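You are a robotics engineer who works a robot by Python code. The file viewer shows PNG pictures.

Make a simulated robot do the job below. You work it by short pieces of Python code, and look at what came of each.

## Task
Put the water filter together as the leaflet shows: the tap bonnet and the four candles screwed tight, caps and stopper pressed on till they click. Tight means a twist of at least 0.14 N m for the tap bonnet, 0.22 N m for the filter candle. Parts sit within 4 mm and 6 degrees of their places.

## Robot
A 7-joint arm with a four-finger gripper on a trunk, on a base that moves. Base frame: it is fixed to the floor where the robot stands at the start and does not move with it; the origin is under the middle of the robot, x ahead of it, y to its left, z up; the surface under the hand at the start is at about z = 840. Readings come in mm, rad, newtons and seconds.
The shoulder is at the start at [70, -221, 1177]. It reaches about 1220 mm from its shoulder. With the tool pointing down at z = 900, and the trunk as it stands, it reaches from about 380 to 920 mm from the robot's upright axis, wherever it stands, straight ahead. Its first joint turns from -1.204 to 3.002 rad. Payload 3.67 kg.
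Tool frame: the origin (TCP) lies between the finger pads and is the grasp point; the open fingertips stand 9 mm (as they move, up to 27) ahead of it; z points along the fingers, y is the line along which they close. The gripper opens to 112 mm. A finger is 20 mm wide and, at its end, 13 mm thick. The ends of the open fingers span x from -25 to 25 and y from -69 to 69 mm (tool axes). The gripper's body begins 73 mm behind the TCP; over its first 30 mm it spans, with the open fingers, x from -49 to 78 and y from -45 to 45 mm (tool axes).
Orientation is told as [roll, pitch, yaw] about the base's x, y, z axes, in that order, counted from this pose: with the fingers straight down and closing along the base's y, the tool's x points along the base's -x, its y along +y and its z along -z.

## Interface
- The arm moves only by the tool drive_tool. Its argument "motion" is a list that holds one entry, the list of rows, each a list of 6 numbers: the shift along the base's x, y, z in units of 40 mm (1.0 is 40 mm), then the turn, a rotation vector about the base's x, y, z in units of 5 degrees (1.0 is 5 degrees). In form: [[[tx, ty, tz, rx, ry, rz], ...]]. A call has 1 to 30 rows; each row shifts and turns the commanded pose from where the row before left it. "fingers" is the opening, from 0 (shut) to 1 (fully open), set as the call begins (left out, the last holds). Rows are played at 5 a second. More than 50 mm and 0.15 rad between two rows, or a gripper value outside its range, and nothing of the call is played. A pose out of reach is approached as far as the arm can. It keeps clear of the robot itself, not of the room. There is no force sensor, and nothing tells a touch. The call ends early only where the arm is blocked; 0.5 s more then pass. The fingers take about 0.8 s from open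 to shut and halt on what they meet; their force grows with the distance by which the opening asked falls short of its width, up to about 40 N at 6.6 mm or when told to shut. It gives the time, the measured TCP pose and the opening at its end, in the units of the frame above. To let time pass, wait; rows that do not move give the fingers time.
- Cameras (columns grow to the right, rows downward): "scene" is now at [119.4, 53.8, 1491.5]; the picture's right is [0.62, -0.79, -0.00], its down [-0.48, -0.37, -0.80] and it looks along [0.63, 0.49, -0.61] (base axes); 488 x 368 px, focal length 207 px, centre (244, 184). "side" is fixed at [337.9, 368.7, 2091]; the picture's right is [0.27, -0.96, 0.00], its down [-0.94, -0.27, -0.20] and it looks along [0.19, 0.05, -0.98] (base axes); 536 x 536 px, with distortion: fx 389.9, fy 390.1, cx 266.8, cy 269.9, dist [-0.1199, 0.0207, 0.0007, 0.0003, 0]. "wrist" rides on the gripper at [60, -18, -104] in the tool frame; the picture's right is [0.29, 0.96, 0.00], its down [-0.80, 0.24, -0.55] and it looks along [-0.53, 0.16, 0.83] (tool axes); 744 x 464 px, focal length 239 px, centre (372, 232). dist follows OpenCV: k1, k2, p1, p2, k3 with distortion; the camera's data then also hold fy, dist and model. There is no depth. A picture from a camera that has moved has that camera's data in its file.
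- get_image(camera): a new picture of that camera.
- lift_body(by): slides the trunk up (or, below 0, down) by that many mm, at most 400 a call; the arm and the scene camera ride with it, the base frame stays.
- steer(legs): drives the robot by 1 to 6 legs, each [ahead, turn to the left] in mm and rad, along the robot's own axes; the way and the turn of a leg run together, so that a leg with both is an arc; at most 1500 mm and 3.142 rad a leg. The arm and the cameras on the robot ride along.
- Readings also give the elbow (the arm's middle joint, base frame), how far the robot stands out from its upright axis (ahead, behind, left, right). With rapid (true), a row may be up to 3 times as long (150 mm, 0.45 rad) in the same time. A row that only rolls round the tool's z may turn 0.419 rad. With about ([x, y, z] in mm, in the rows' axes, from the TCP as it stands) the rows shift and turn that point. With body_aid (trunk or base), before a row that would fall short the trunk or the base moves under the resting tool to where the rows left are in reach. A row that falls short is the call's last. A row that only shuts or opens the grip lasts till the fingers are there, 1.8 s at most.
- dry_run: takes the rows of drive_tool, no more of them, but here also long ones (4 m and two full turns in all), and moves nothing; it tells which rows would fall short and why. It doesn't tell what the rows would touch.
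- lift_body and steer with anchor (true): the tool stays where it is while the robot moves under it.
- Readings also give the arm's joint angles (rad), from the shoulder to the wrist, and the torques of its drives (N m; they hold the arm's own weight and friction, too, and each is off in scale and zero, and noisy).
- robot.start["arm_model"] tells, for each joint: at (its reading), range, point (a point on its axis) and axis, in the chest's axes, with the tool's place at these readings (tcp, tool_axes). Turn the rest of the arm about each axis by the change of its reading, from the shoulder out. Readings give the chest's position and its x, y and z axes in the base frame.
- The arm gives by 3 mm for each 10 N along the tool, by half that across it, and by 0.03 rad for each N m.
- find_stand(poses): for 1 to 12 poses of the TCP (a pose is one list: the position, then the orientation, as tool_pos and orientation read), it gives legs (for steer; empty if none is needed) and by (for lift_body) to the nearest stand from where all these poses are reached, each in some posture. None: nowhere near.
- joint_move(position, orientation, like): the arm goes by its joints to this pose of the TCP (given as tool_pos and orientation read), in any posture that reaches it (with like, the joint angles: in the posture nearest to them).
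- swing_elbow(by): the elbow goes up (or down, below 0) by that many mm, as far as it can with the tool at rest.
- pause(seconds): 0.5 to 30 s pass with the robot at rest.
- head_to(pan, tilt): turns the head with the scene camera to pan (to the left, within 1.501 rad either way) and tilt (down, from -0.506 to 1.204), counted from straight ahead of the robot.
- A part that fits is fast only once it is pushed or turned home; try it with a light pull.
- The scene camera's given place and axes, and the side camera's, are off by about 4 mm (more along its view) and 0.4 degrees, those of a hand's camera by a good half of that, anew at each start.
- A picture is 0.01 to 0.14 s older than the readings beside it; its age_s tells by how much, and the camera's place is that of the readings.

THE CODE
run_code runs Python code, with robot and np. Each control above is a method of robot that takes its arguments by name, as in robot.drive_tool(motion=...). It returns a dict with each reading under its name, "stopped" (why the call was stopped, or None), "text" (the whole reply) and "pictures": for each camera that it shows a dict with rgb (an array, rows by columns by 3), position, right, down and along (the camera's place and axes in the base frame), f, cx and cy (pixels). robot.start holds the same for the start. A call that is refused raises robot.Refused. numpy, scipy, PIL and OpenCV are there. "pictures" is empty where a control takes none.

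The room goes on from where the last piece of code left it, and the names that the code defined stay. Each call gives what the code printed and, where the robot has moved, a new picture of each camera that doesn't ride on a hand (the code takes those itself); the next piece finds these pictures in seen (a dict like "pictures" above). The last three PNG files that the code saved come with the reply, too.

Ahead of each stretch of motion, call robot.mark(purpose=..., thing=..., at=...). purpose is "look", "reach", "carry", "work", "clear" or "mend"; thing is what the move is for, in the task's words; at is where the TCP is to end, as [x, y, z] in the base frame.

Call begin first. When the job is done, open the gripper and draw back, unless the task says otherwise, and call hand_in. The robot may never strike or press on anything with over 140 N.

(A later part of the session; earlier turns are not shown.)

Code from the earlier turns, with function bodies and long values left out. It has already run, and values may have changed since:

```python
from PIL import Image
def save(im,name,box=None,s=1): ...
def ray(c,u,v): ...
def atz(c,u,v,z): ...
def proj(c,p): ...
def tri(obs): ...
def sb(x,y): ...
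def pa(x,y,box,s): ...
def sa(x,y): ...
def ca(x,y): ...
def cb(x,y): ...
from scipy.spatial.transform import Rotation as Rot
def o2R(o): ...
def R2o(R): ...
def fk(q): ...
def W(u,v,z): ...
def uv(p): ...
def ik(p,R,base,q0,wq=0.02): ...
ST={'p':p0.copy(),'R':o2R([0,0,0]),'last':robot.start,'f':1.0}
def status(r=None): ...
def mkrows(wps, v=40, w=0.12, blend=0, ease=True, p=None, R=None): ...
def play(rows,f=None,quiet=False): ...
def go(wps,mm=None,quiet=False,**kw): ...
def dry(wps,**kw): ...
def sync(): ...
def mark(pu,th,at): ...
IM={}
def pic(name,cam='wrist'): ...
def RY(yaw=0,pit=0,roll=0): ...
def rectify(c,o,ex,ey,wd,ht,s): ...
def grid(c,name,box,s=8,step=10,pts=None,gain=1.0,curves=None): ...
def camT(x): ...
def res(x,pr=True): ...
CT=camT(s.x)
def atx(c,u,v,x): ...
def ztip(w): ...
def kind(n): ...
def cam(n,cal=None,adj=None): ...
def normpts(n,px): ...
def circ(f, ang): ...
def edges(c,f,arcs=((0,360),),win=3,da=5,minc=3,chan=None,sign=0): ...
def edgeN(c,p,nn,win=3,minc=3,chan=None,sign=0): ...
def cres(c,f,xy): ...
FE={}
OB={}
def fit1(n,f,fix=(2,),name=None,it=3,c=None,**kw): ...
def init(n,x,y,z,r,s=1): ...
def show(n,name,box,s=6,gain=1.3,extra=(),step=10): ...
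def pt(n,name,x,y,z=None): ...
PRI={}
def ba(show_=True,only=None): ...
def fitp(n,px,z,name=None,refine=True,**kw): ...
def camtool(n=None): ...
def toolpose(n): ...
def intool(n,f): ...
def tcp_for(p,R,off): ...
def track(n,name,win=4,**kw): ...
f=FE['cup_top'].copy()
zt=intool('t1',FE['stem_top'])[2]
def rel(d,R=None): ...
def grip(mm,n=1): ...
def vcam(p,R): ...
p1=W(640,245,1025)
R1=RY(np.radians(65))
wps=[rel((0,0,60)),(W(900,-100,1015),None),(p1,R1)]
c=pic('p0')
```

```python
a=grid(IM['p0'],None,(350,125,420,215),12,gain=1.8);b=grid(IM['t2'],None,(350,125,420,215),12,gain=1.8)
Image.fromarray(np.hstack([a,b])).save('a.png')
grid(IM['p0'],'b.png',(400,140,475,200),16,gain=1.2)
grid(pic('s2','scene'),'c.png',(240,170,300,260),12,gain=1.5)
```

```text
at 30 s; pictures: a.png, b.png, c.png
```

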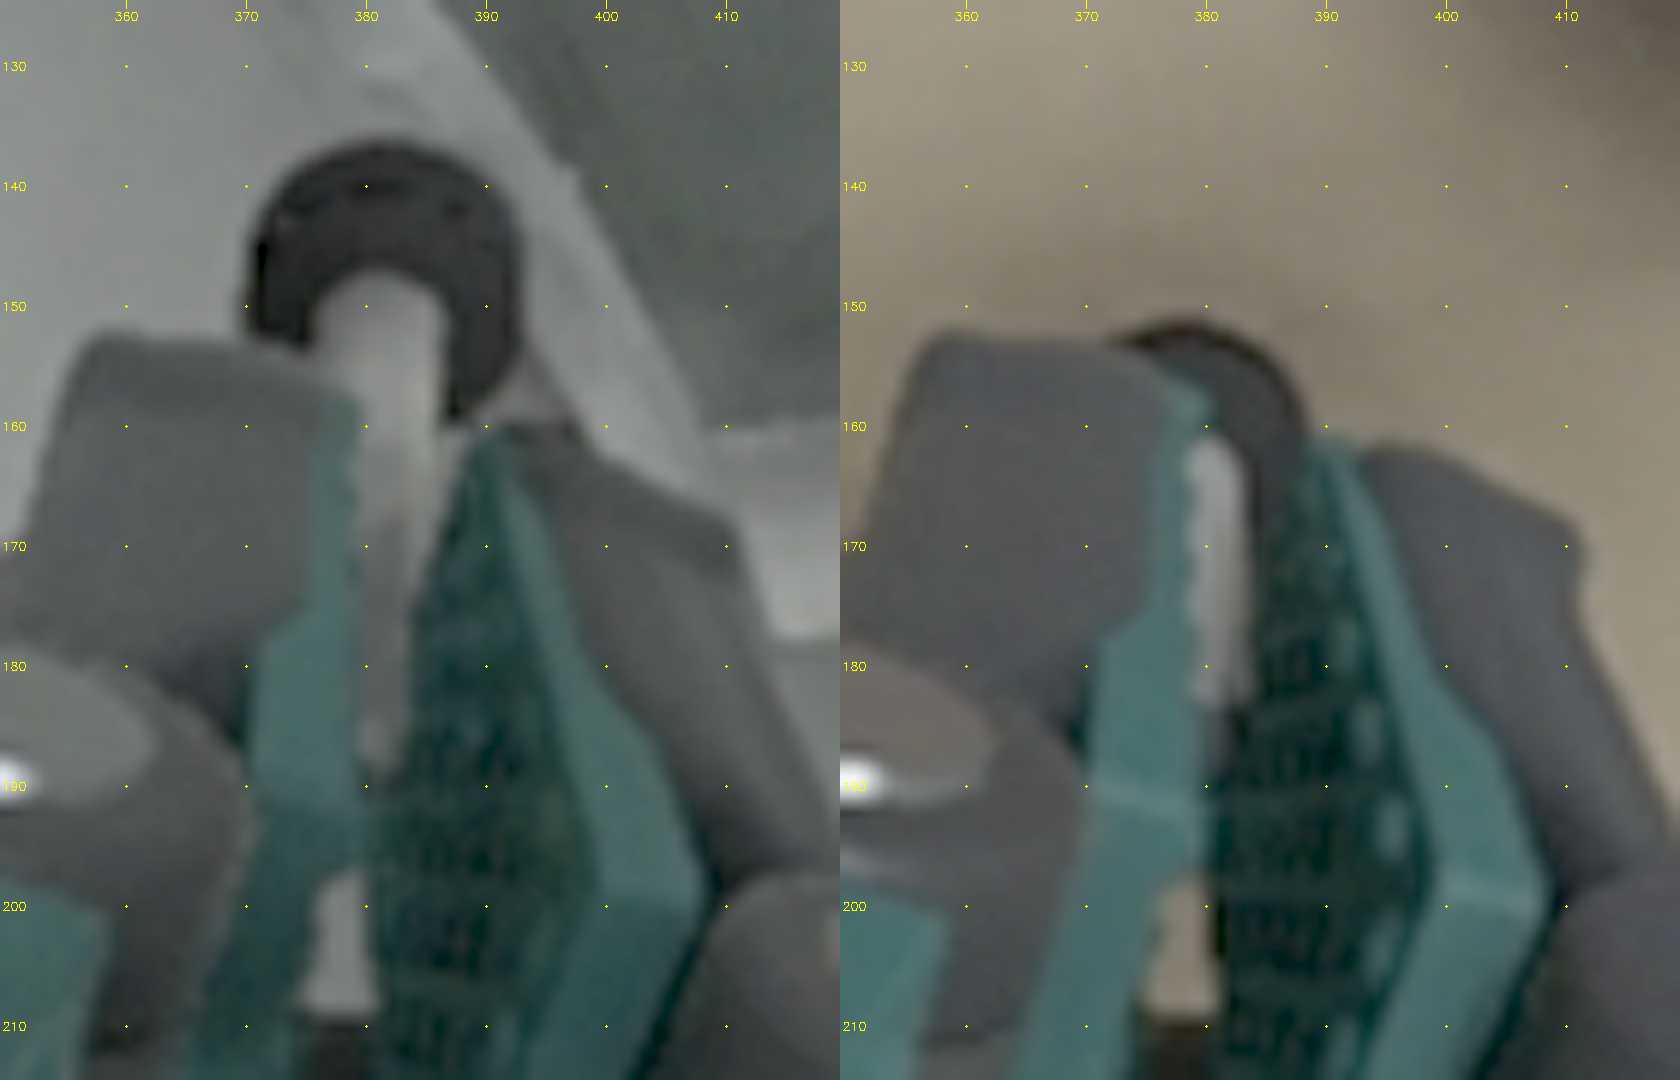

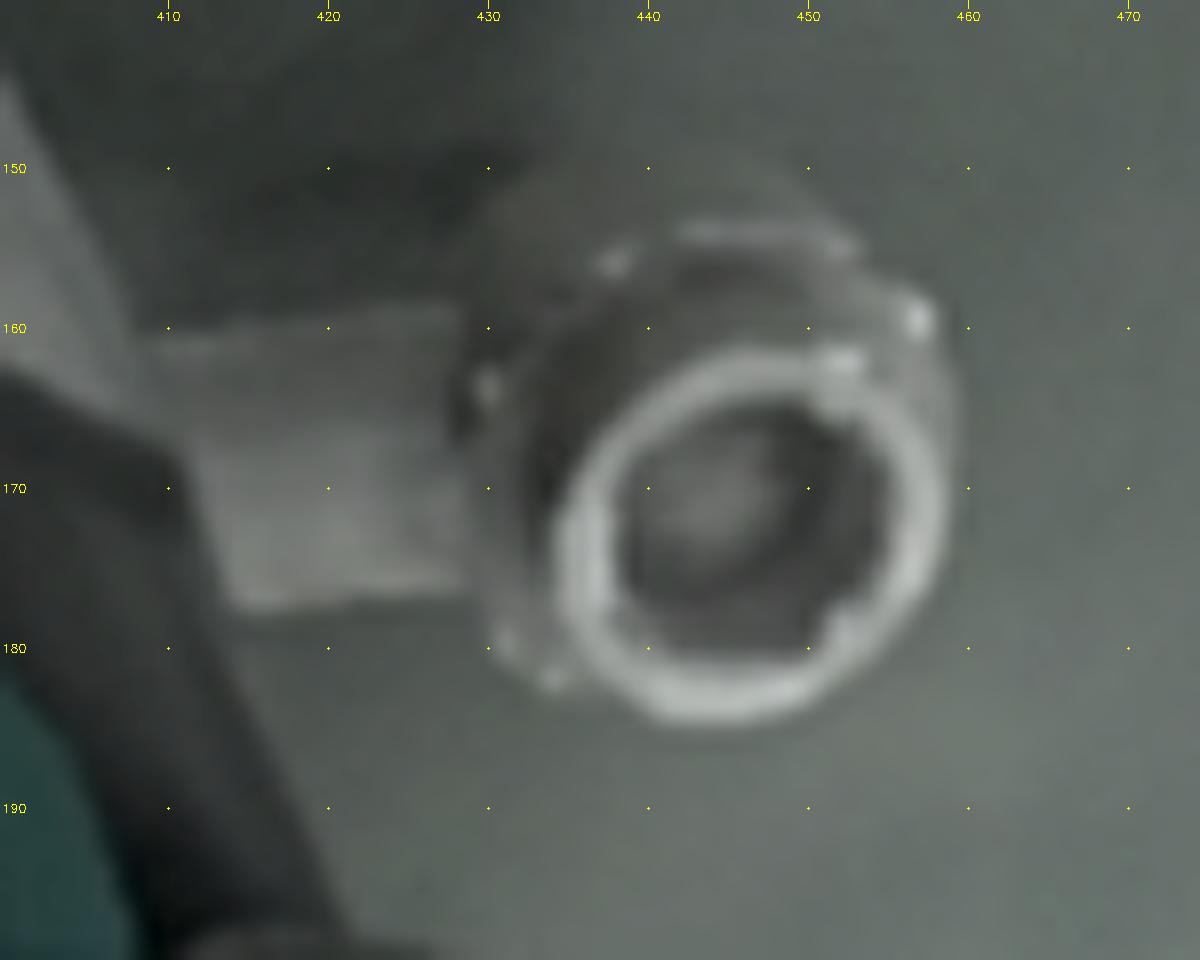

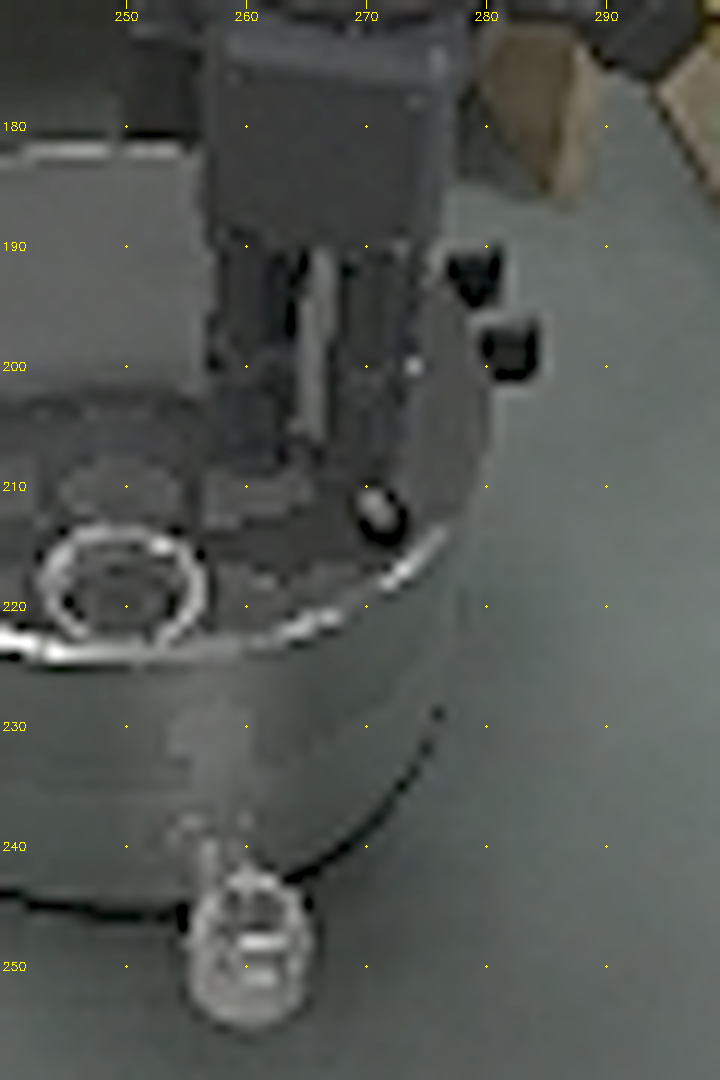

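```python
c=pic('p0b');d=np.abs(c['rgb'].astype(float)-IM['p0']['rgb'])[130:195,365:398];print('diff',d.mean().round(2),d.max())
ct=camtool();ct['rgb']=IM['p0']['rgb']
def stem_pts(px,pz,a,L=38.7,top=None):
    ax=np.array([np.sin(a),0,np.cos(a)]);e1=np.array([np.cos(a),0,-np.sin(a)]);e2=np.array([0,1,0]);T_=np.array([px,-0.5,pz]);out=[]
    t=np.radians(np.arange(0,360,15))[:,None]
    for s_,r_ in [(0,3),(34,3),(34,7.7),(38.7,7.7)]: out+=list(T_+ax*s_+r_*(np.cos(t)*e1+np.sin(t)*e2))
    return np.array(out)
ims=[]
for n,args in [('t2',(14.4,14,0)),('p0b',(11.5,14,0.3)),('p0b',(11,14.5,0.38))]:
    ims.append(grid(IM[n],None,(360,128,402,198),12,gain=1.8,pts=proj(ct,stem_pts(*args))))
Image.fromarray(np.hstack(ims)).save('a.png')
fitp('p0',[(434,175),(440,163.7),(448,161),(458.7,171),(452,182),(443,184.7)],900,'tap_top',win=1.5,da=10,arcs=((-120,120),))
fitp('p0',[(438,174),(442,166.5),(448.5,164.5),(455.3,171),(444,181)],900,'tap_in',win=1.5,da=10)
PRI['tap_in','tap_top']=((.1,.1,.1),[0,0,0]);PRI['tap','tap_top']=((.1,.1,.1),[0,0,0])
fitp('p0',[(134,165),(150,104),(190,69),(285,62),(340,86),(395,137),(150,222),(190,268)],962,'low_out',da=3,arcs=((-150,70),))
fitp('p0',[(140.5,165),(155,111),(195,78),(255,70.5),(320,84),(160,229),(195,266)],962,'low_in',da=3,arcs=((-130,60),))
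for a in ('low_in','low_rim'): PRI[a,'low_out']=((.1,.1,.1),[0,0,0])
fitp('p0',[(287,176),(295,159),(310,154.5),(328,163),(310,201),(293,193)],860,'ring_out',arcs=((-140,110),),da=8)
fitp('p0',[(292,176),(298,162),(310,158),(326,167),(312,196),(297,190)],860,'ring_in',arcs=((-140,110),),da=8)
PRI['ring_in','ring_out']=((.1,.1,.1),[0,0,0]);PRI['ring','ring_out']=((.1,.1,.1),[0,0,0]);PRI['ring_out','low_out']=((.1,.1,30),[0,0,-100])
fitp('l1',[(517,10),(519,30),(535,57),(565,75),(595,79.5),(650,72),(700,55),(740,37)],962,'low_out',da=2,arcs=((-50,45),))
ba(only=['tap','low','ring'])
show('p0','b.png',(120,0,480,290),4.3)
```

```text
diff 4.85 12.0
p0 tap_top [569.8  276.29 900.    12.05] n 24 / 24 rms 0.16
p0 tap_in [569.99 276.1  900.     8.75] n 35 / 36 rms 0.35
p0 low_out [716.31 275.56 962.   109.17] n 49 / 56 rms 0.16
p0 low_in [717.24 276.14 962.   104.29] n 52 / 52 rms 0.13
p0 ring_out [717.98 276.98 860.    26.84] n 32 / 32 rms 0.13
p0 ring_in [717.31 276.38 860.    21.62] n 32 / 32 rms 0.17
l1 low_out [716.   275.73 962.   109.14] n 42 / 42 rms 0.12
wrist cal [ 0.3206  1.587   0.8588  0.0035 -0.0007  0.0008] sd [0.9579 0.9969 0.8615 0.0018 0.0018 0.0017]
low_in     [716.6 275.9 961.1 104.1] sd [1.1 1.1 1.1 0.6] 1
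low_out    [716.4 275.8 961.  109.3] sd [1.  1.1 1.1 0.6] 2
low_rim    [716.4 275.8 961.  106. ] sd [1.1 1.1 1.1 0.5] 2
ring       [716.5 275.8 862.1] sd [1.1 1.1 1.4] 2
ring_in    [716.4 275.8 862.   21.4] sd [1.1 1.1 1.4 0.2] 1
ring_out   [716.5 275.8 862.1  26.6] sd [1.1 1.1 1.4 0.2] 1
tap        [570.2 276.  900. ] sd [1.2 1.2 1.5] 3
tap_in     [570.2 276.  900.    8.7] sd [1.2 1.2 1.5 0.1] 1
tap_top    [570.2 276.  900.   11.9] sd [1.2 1.2 1.5 0.2] 1
  big ('t1', 'cup_in') 4.9
at 30 s; pictures: a.png, b.png
```

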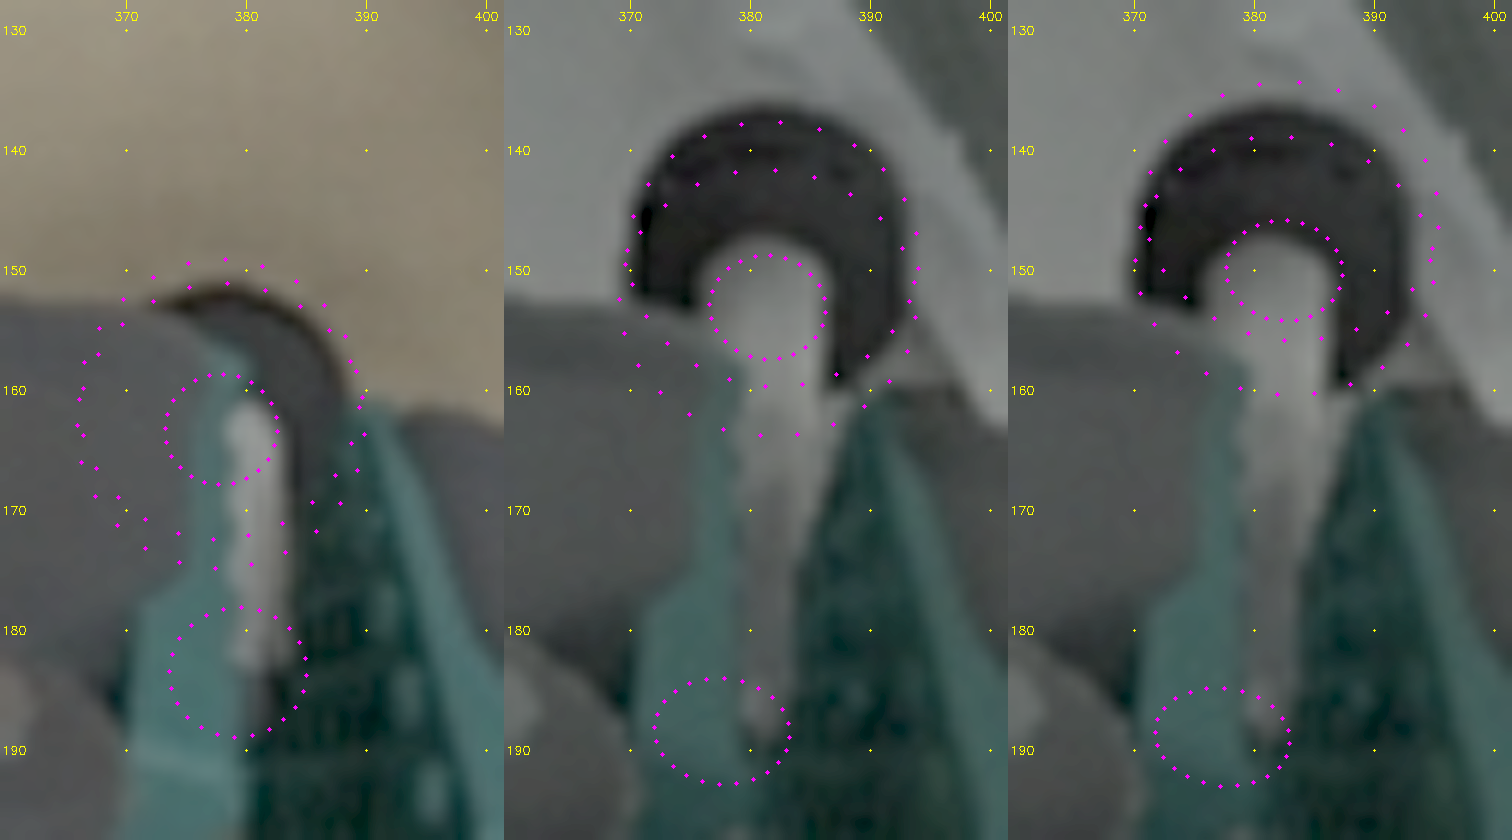

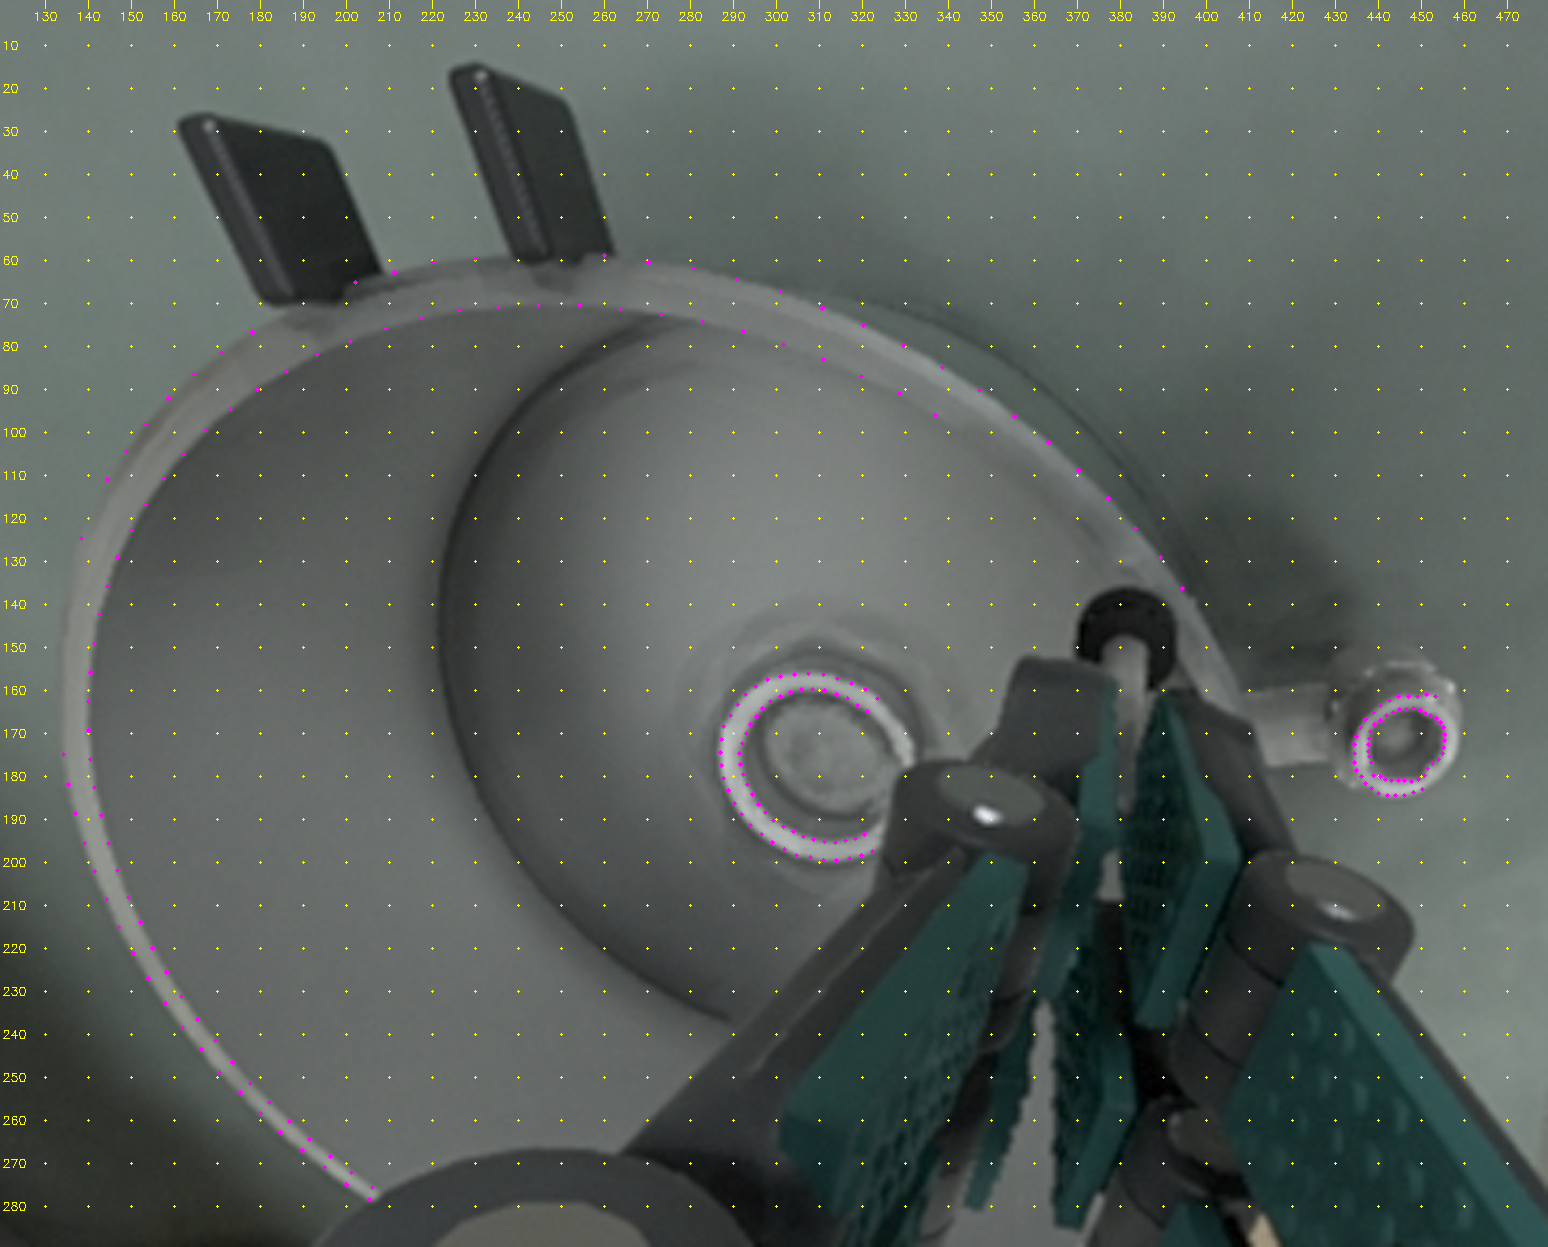

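```python
def Rty(a): return Rot.from_rotvec([0,a,0]).as_matrix()
R2=RY(np.radians(90))@Rty(-np.radians(14))
off=np.array([24.0,-0.8,51.3])
tg=tcp_for(W(570.2-0.8,276-0.7,911+0.8),R2,off);print(uv(tg))
wps=[(tg+W(0,0,50),R2),(tg,None)]
dry(wps,blend=25,v=30)
go(wps,blend=25,v=30)
c=pic('p1');grid(c,'a.png',(340,100,430,200),12,gain=1.5);save(c,'b.png',None,1.5)
```

```text
[568.6        286.17650419 967.38229625]
8 every row is in reach
t 31.8 uvz [569.3 287.4 968.4] cmd [568.6 286.2 967.4] o [ 0.002 -0.248  1.864] dR [ 0.003  0.003 -0.003] open 6.2 stopped None
  q [2.286, 1.112, 0.78, 2.475, -1.421, -1.021, -0.243] tq [25.66, -16.66, 13.19, -2.81, 0.09, 0.51, 0.03] chest z 1179.3
at 32 s; pictures: scene, side, a.png, b.png
```

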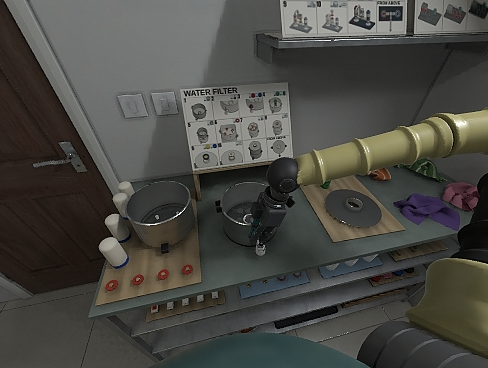

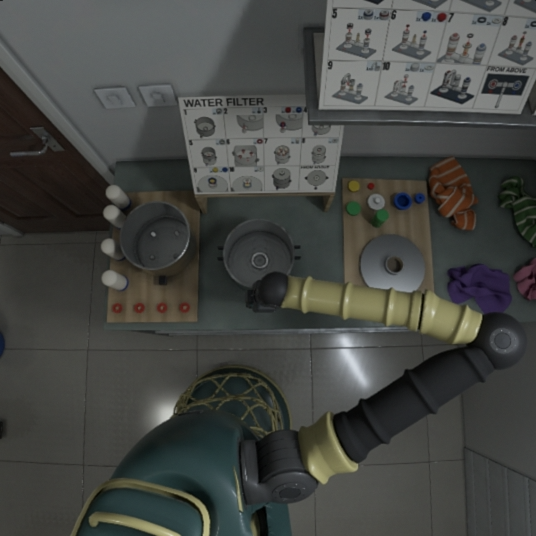

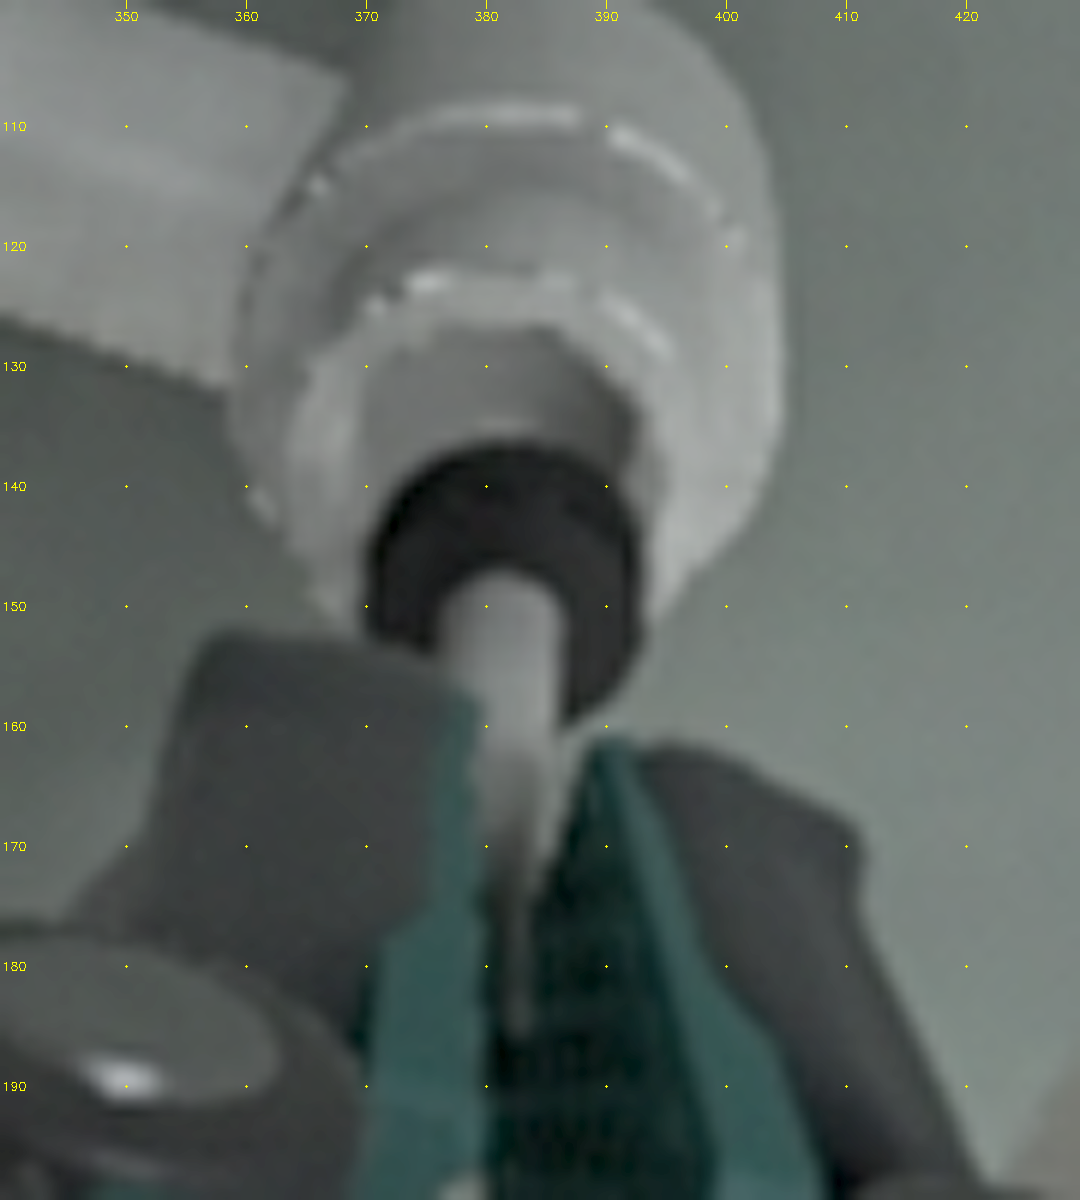

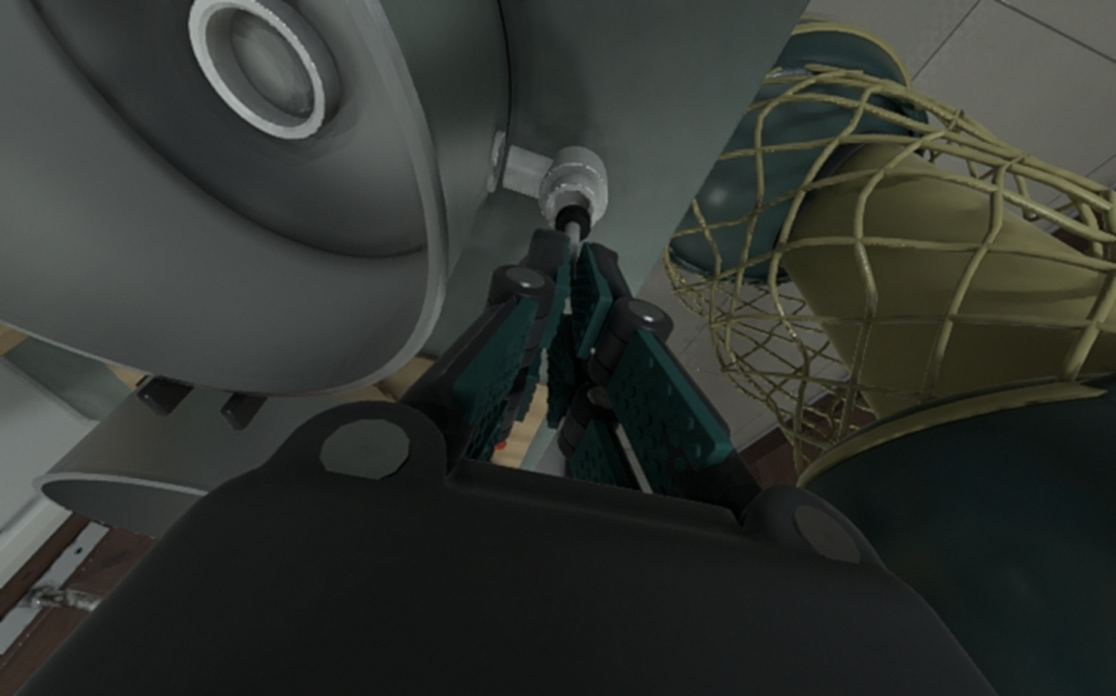

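```python
fitp('p1',[(369,140),(372,129.7),(378,127),(386,127.3),(393,133),(395,139)],900,'tap_in',refine=False)
fitp('p1',[(363.3,139),(365.5,130),(374,122.3),(386,122.3),(395.3,127.7),(400,140)],900,'tap_top',refine=False)
fitp('p1',[(358.3,134),(360,122),(365.5,114),(374,109),(385,108.3),(394,111.3),(402,118.5),(405,131),(402,142),(361,142)],890,'tap_sh',refine=False)
PRI['tap_sh','tap_top']=((.1,.1,30),[0,0,-10])
track('p1','ring_out',arcs=((0,360),));track('p1','ring_in')
track('p1','low_in',arcs=((90,200),),da=2)
ba(only=['tap','low','ring'])
p,R=toolpose('p1');print('tool',uv(p).round(2),'disc',uv(p+R@off).round(2))
ct=camtool()
best=None
def disc_res(x):
    P_=stem_pts(13.5+x[0],14,x[1]);P_[:,1]+=x[2]*np.linspace(0,1,4).repeat(24).clip(0,.33)*3
    return P_
pts=list(proj(ct,disc_res([0,np.radians(15.7),-0.3])))+list(proj(cam('p1'),circ(FE['tap_in'],range(0,360,10))))
grid(IM['p1'],'a.png',(350,110,415,170),16,gain=1.6,pts=pts)
```

```text
p1 tap_in [570.28 276.83 900.     8.66]
p1 tap_top [570.35 277.29 900.    12.22]
p1 tap_sh [570.82 276.94 890.    16.23]
p1 ring_out [719.82 277.51 862.06  26.84] n 59 / 59 rms 0.22
p1 ring_in [718.87 277.04 862.03  21.56] n 72 / 72 rms 0.17
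p1 low_in [725.99 273.38 961.12 113.46] n 35 / 44 rms 0.32
wrist cal [-0.9067  1.72    1.2798  0.0043  0.0031  0.0038] sd [0.8462 0.9657 0.8803 0.0014 0.0016 0.0016]
low_in     [716.9 275.8 961.  104.3] sd [1.  1.  1.4 0.5] 2
low_out    [716.8 275.8 960.9 109.3] sd [1.  1.  1.4 0.6] 2
low_rim    [716.8 275.8 960.9 105.9] sd [1.  1.  1.4 0.5] 2
ring       [716.8 275.7 863.2] sd [1.  1.  1.8] 2
ring_in    [716.6 275.6 863.   21.2] sd [1.  1.  1.8 0.1] 2
ring_out   [716.8 275.7 863.2  26.3] sd [1.  1.  1.8 0.2] 2
tap        [570.6 275.9 901.5] sd [1.  1.1 1.7] 3
tap_in     [570.6 275.8 901.5   8.6] sd [1.  1.1 1.7 0.1] 2
tap_sh     [570.7 275.9 891.   16. ] sd [1.  1.1 1.7 0.2] 1
tap_top    [570.6 275.9 901.5  11.9] sd [1.  1.1 1.7 0.1] 2
  big ('t1', 'cup_in') 5.1
  big ('p1', 'low_in') 6.9
tool [568.77 286.92 966.44] disc [569.23 275.83 910.89]
at 32 s; pictures: a.png
```

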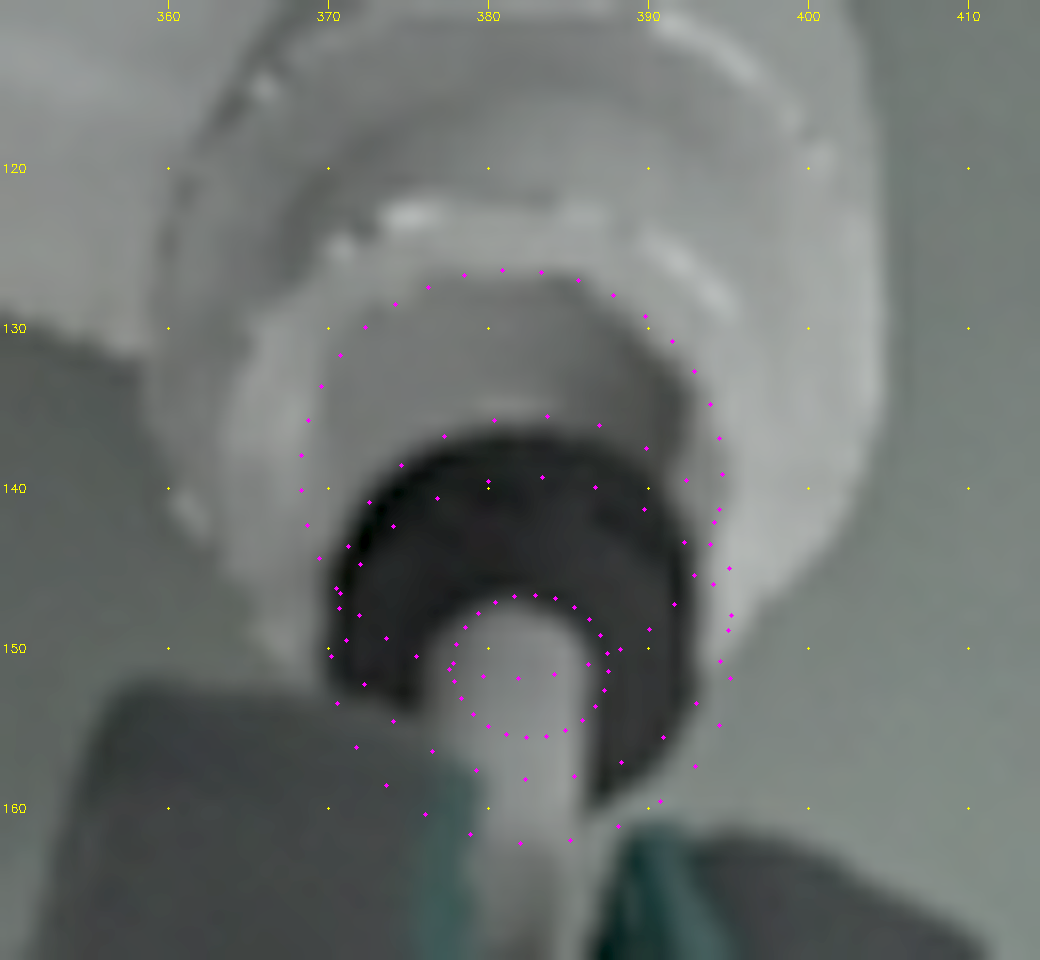

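```python
del OB['p1','low_in']
go([rel((0.5,0,-4)),rel((0.5,0,-16))],v=6,ease=False)
c=pic('p2');grid(c,'a.png',(340,100,430,200),10,gain=1.5)
```

```text
t 32.7 uvz [571.5 287.7 952.6] cmd [569.1 286.2 951.4] o [ 0.002 -0.248  1.862] dR [ 0.003  0.003 -0.005] open 6.2 stopped None
  q [2.264, 1.103, 0.761, 2.473, -1.457, -0.995, -0.232] tq [26.52, -16.81, 14.09, -2.13, 0.01, 0.55, -0.08] chest z 1179.3
at 33 s; pictures: scene, side, a.png
```

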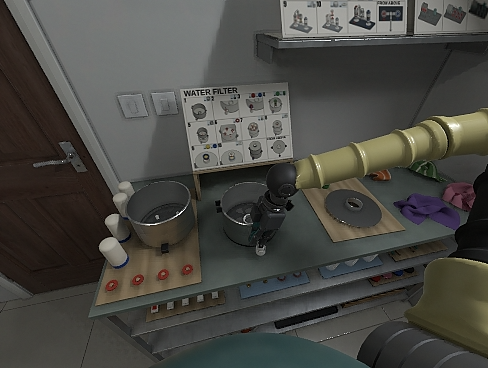

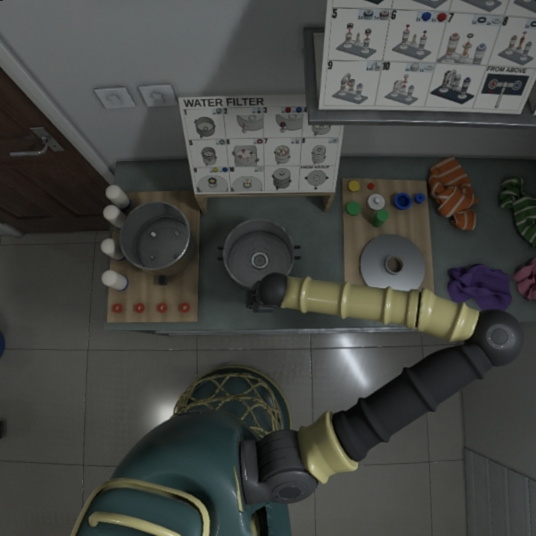

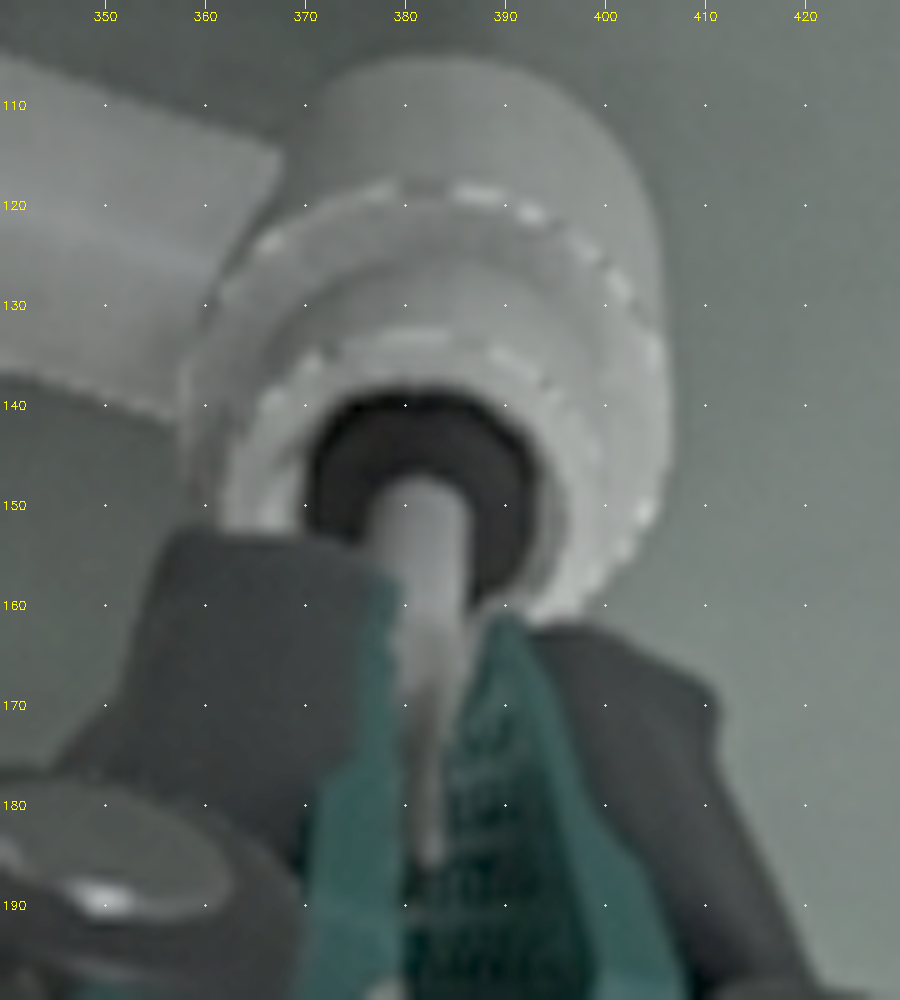

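```python
go([rel((-0.3,0,-12))],v=6,ease=False)
c=pic('p3')
mark('clear','tap stem',ST['p']+W(0,0,40))
grip(16)
c=pic('p4')
Image.fromarray(np.hstack([grid(IM[n],None,(345,110,420,210),10,gain=1.5) for n in ('p3','p4')])).save('a.png')
```

```text
t 33.6 uvz [570.2 287.1 948. ] cmd [568.8 286.2 939.4] o [-0.005 -0.246  1.865] dR [ 0.003 -0.004 -0.004] open 6.2 stopped None
  q [2.257, 1.101, 0.752, 2.475, -1.48, -0.986, -0.223] tq [18.63, -17.11, 5.86, -0.27, 0.33, -0.5, -0.03] chest z 1178.7
t 34.8 uvz [570.4 287.1 939.8] cmd [568.8 286.2 939.4] o [ 0.004 -0.247  1.862] dR [ 0.001  0.004 -0.005] open 16.1 stopped None
  q [2.244, 1.096, 0.747, 2.471, -1.485, -0.976, -0.225] tq [27.41, -16.21, 13.51, -1.45, 0.15, 0.68, -0.26] chest z 1178.4
at 35 s; pictures: scene, side, a.png
```

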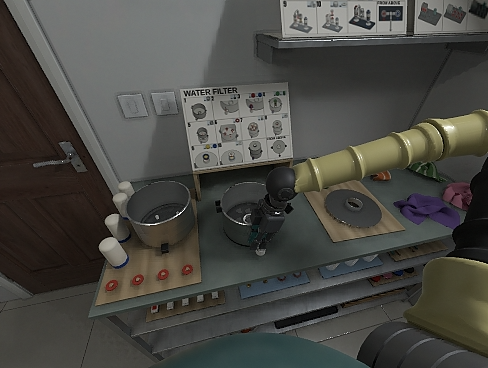

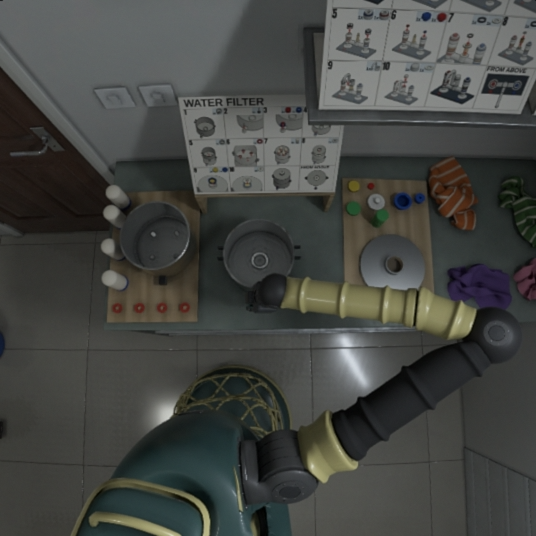

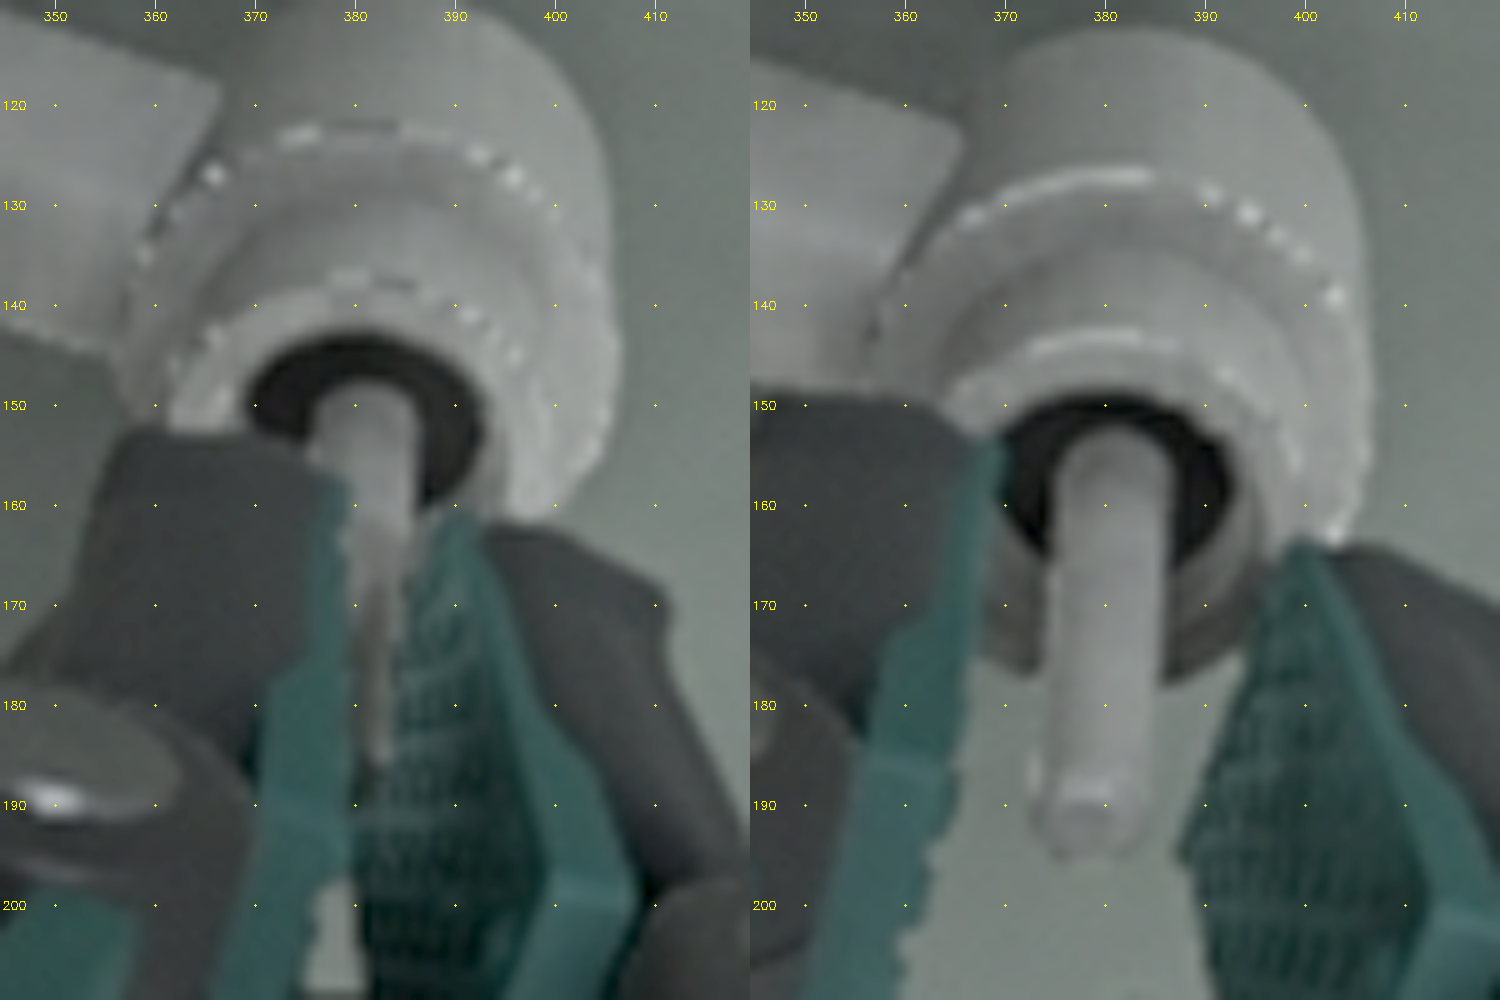

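```python
grid(IM['p0'],'a.png',(150,5,280,80),11,gain=2.0)
grid(IM['p1'],'b.png',(80,240,185,295),13,gain=2.0)
for n,x,y,z in [('p0',164,27,975),('p0',227,15.5,975)]:
    for zz in (965,975,985): print(uv(atz(cam(n),x,y,zz)).round(1))
for a,b in [((164,27),(281.2,190.2)),((227,15.5),(284.2,196.0))]:
    p,e=tri([(cam('p0'),*a),(cam('s1'),*b)]);print('fork top outer corner',uv(p).round(1),e)
for px in [(220.3,142),(220.3,5),(207,90),(208,140)]: print(px,uv(atz(cam('t0'),*px,849)).round(1))
```

```text
[736.6 149.1 965. ]
[730.2 151.2 975. ]
[723.9 153.3 985. ]
[702.  149.5 965. ]
[697.8 151.6 975. ]
[693.5 153.7 985. ]
fork top outer corner [736.6 150.2 966.2] [1.1, 1.1]
fork top outer corner [700.6 152.1 970.4] [1.8, 1.8]
(220.3, 142) [ 994.  -311.8  849. ]
(220.3, 5) [ 885.4 -307.1  849. ]
(207, 90) [ 949.3 -321.3  849. ]
(208, 140) [ 995.5 -323.6  849. ]
at 35 s; pictures: a.png, b.png
```

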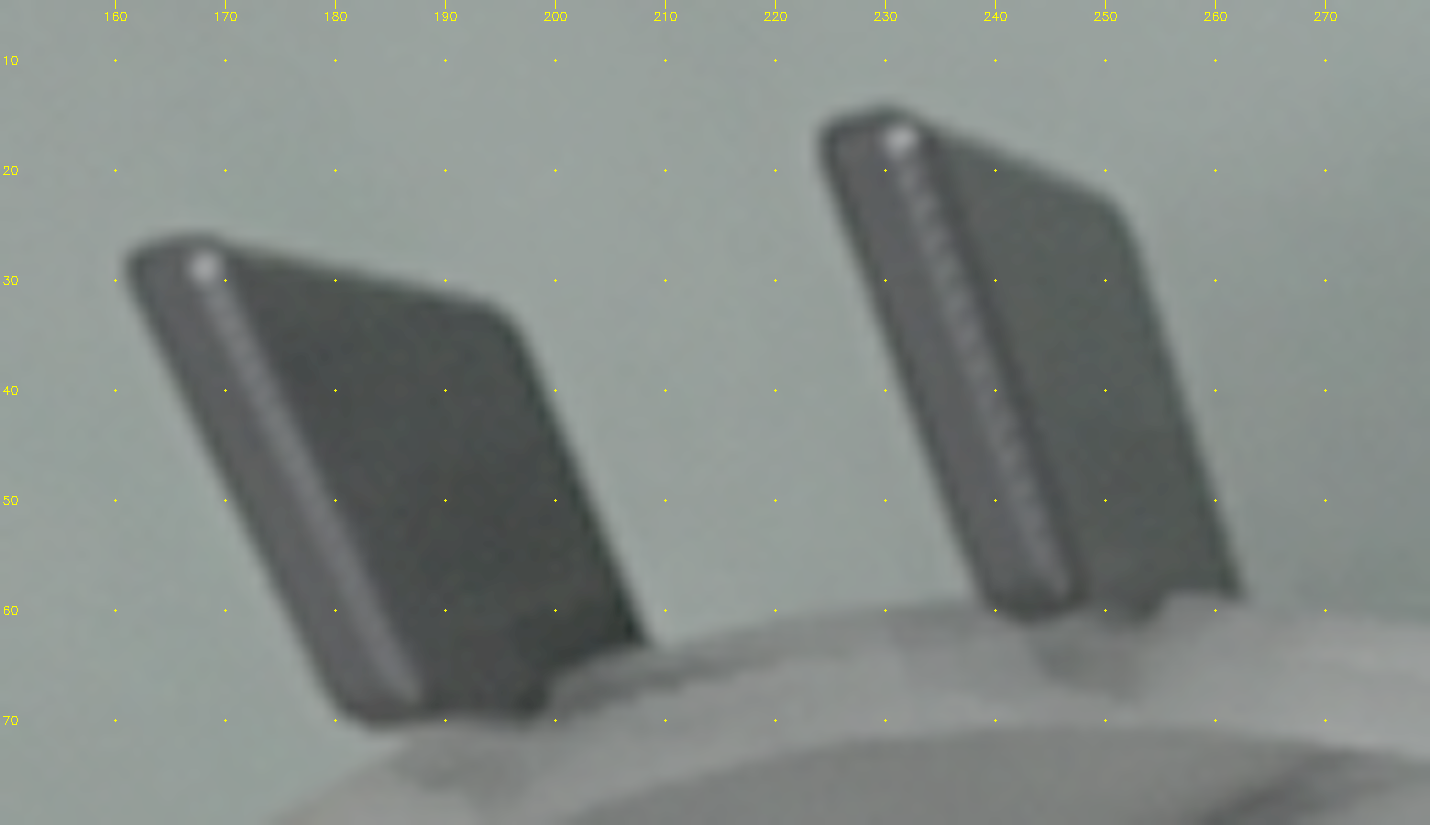

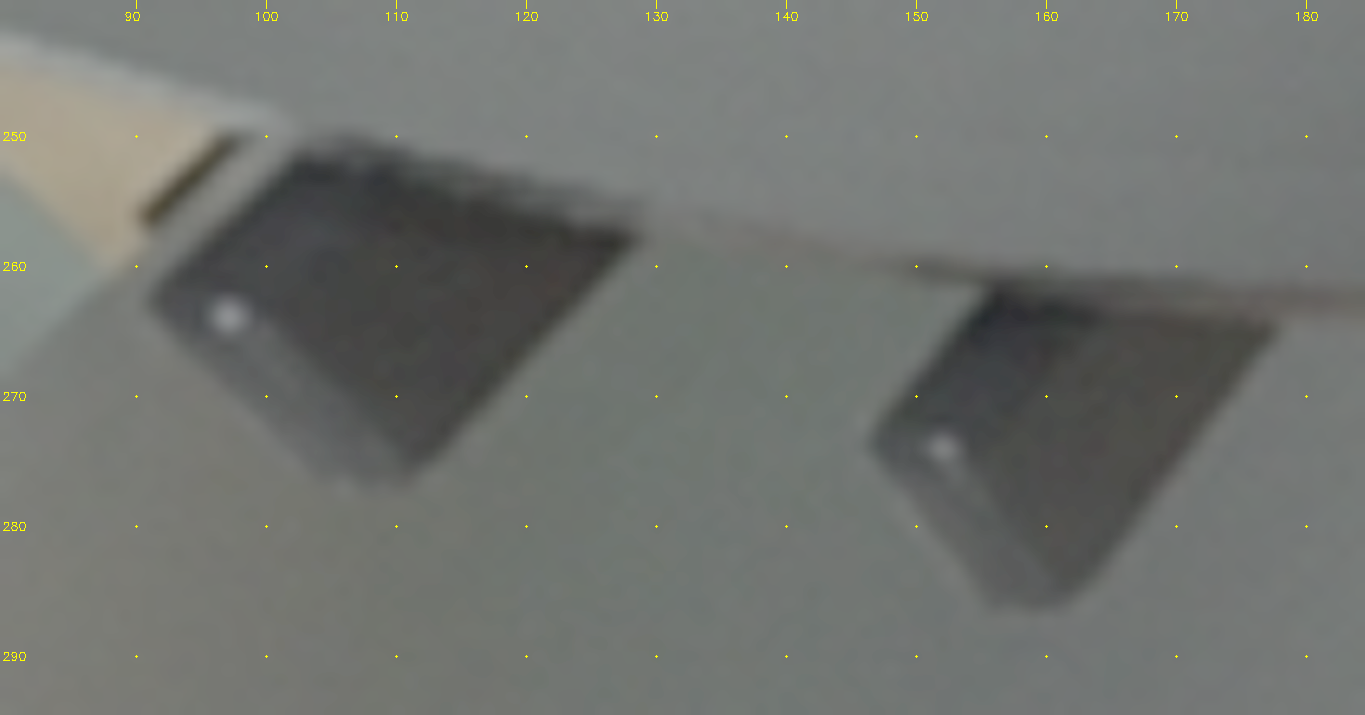

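```python
mark('clear','tap stem',ST['p']+W(0,0,130))
r=robot.lift_body(by=130);ST['last']=r;ST['p']=ST['p']+W(0,0,130);status()
c=pic('p5')
Rb=RY(np.radians(90))
tg=tcp_for(W(924.3-0.7,-276.1-0.7,867.3+22),Rb,(-16,0,27));print(uv(tg))
mark('reach','tap bonnet',tg-W(0,0,35))
wps=[(W(860,-230,1020),Rb),(tg+W(0,0,35),None),(tg,None)]
dry(wps,blend=50)
go(wps,blend=50,mm=46)
c=pic('b0');save(c,'a.png',None,1.5);grid(c,'b.png',(310,130,440,250),9)
grid(IM['p5'],'c.png',(340,50,430,140),10,gain=1.3)
```

```text
t 36.9 uvz [ 571.1  286.4 1069.5] cmd [ 568.8  286.2 1069.4] o [ 0.004 -0.247  1.862] dR [ 0.001  0.004 -0.005] open 16.1 stopped None
  q [2.239, 1.101, 0.756, 2.471, -1.484, -0.984, -0.225] tq [26.72, -17.62, 13.13, -1.57, 0.33, 0.24, -0.19] chest z 1307.2
[ 923.6 -292.8  916.3]
21 every row is in reach
t 42.3 uvz [ 924.  -290.1  915.9] cmd [ 923.6 -292.8  916.3] o [-0.005 -0.001  1.868] dR [ 0.002 -0.004  0.   ] open 46.1 stopped None
  q [1.831, 1.075, 0.686, 1.012, -1.091, -1.098, -1.682] tq [38.76, -13.98, 11.75, -8.41, 0.21, -0.11, 0.0] chest z 1306.4
at 42 s; pictures: scene, side, a.png, b.png, c.png
```

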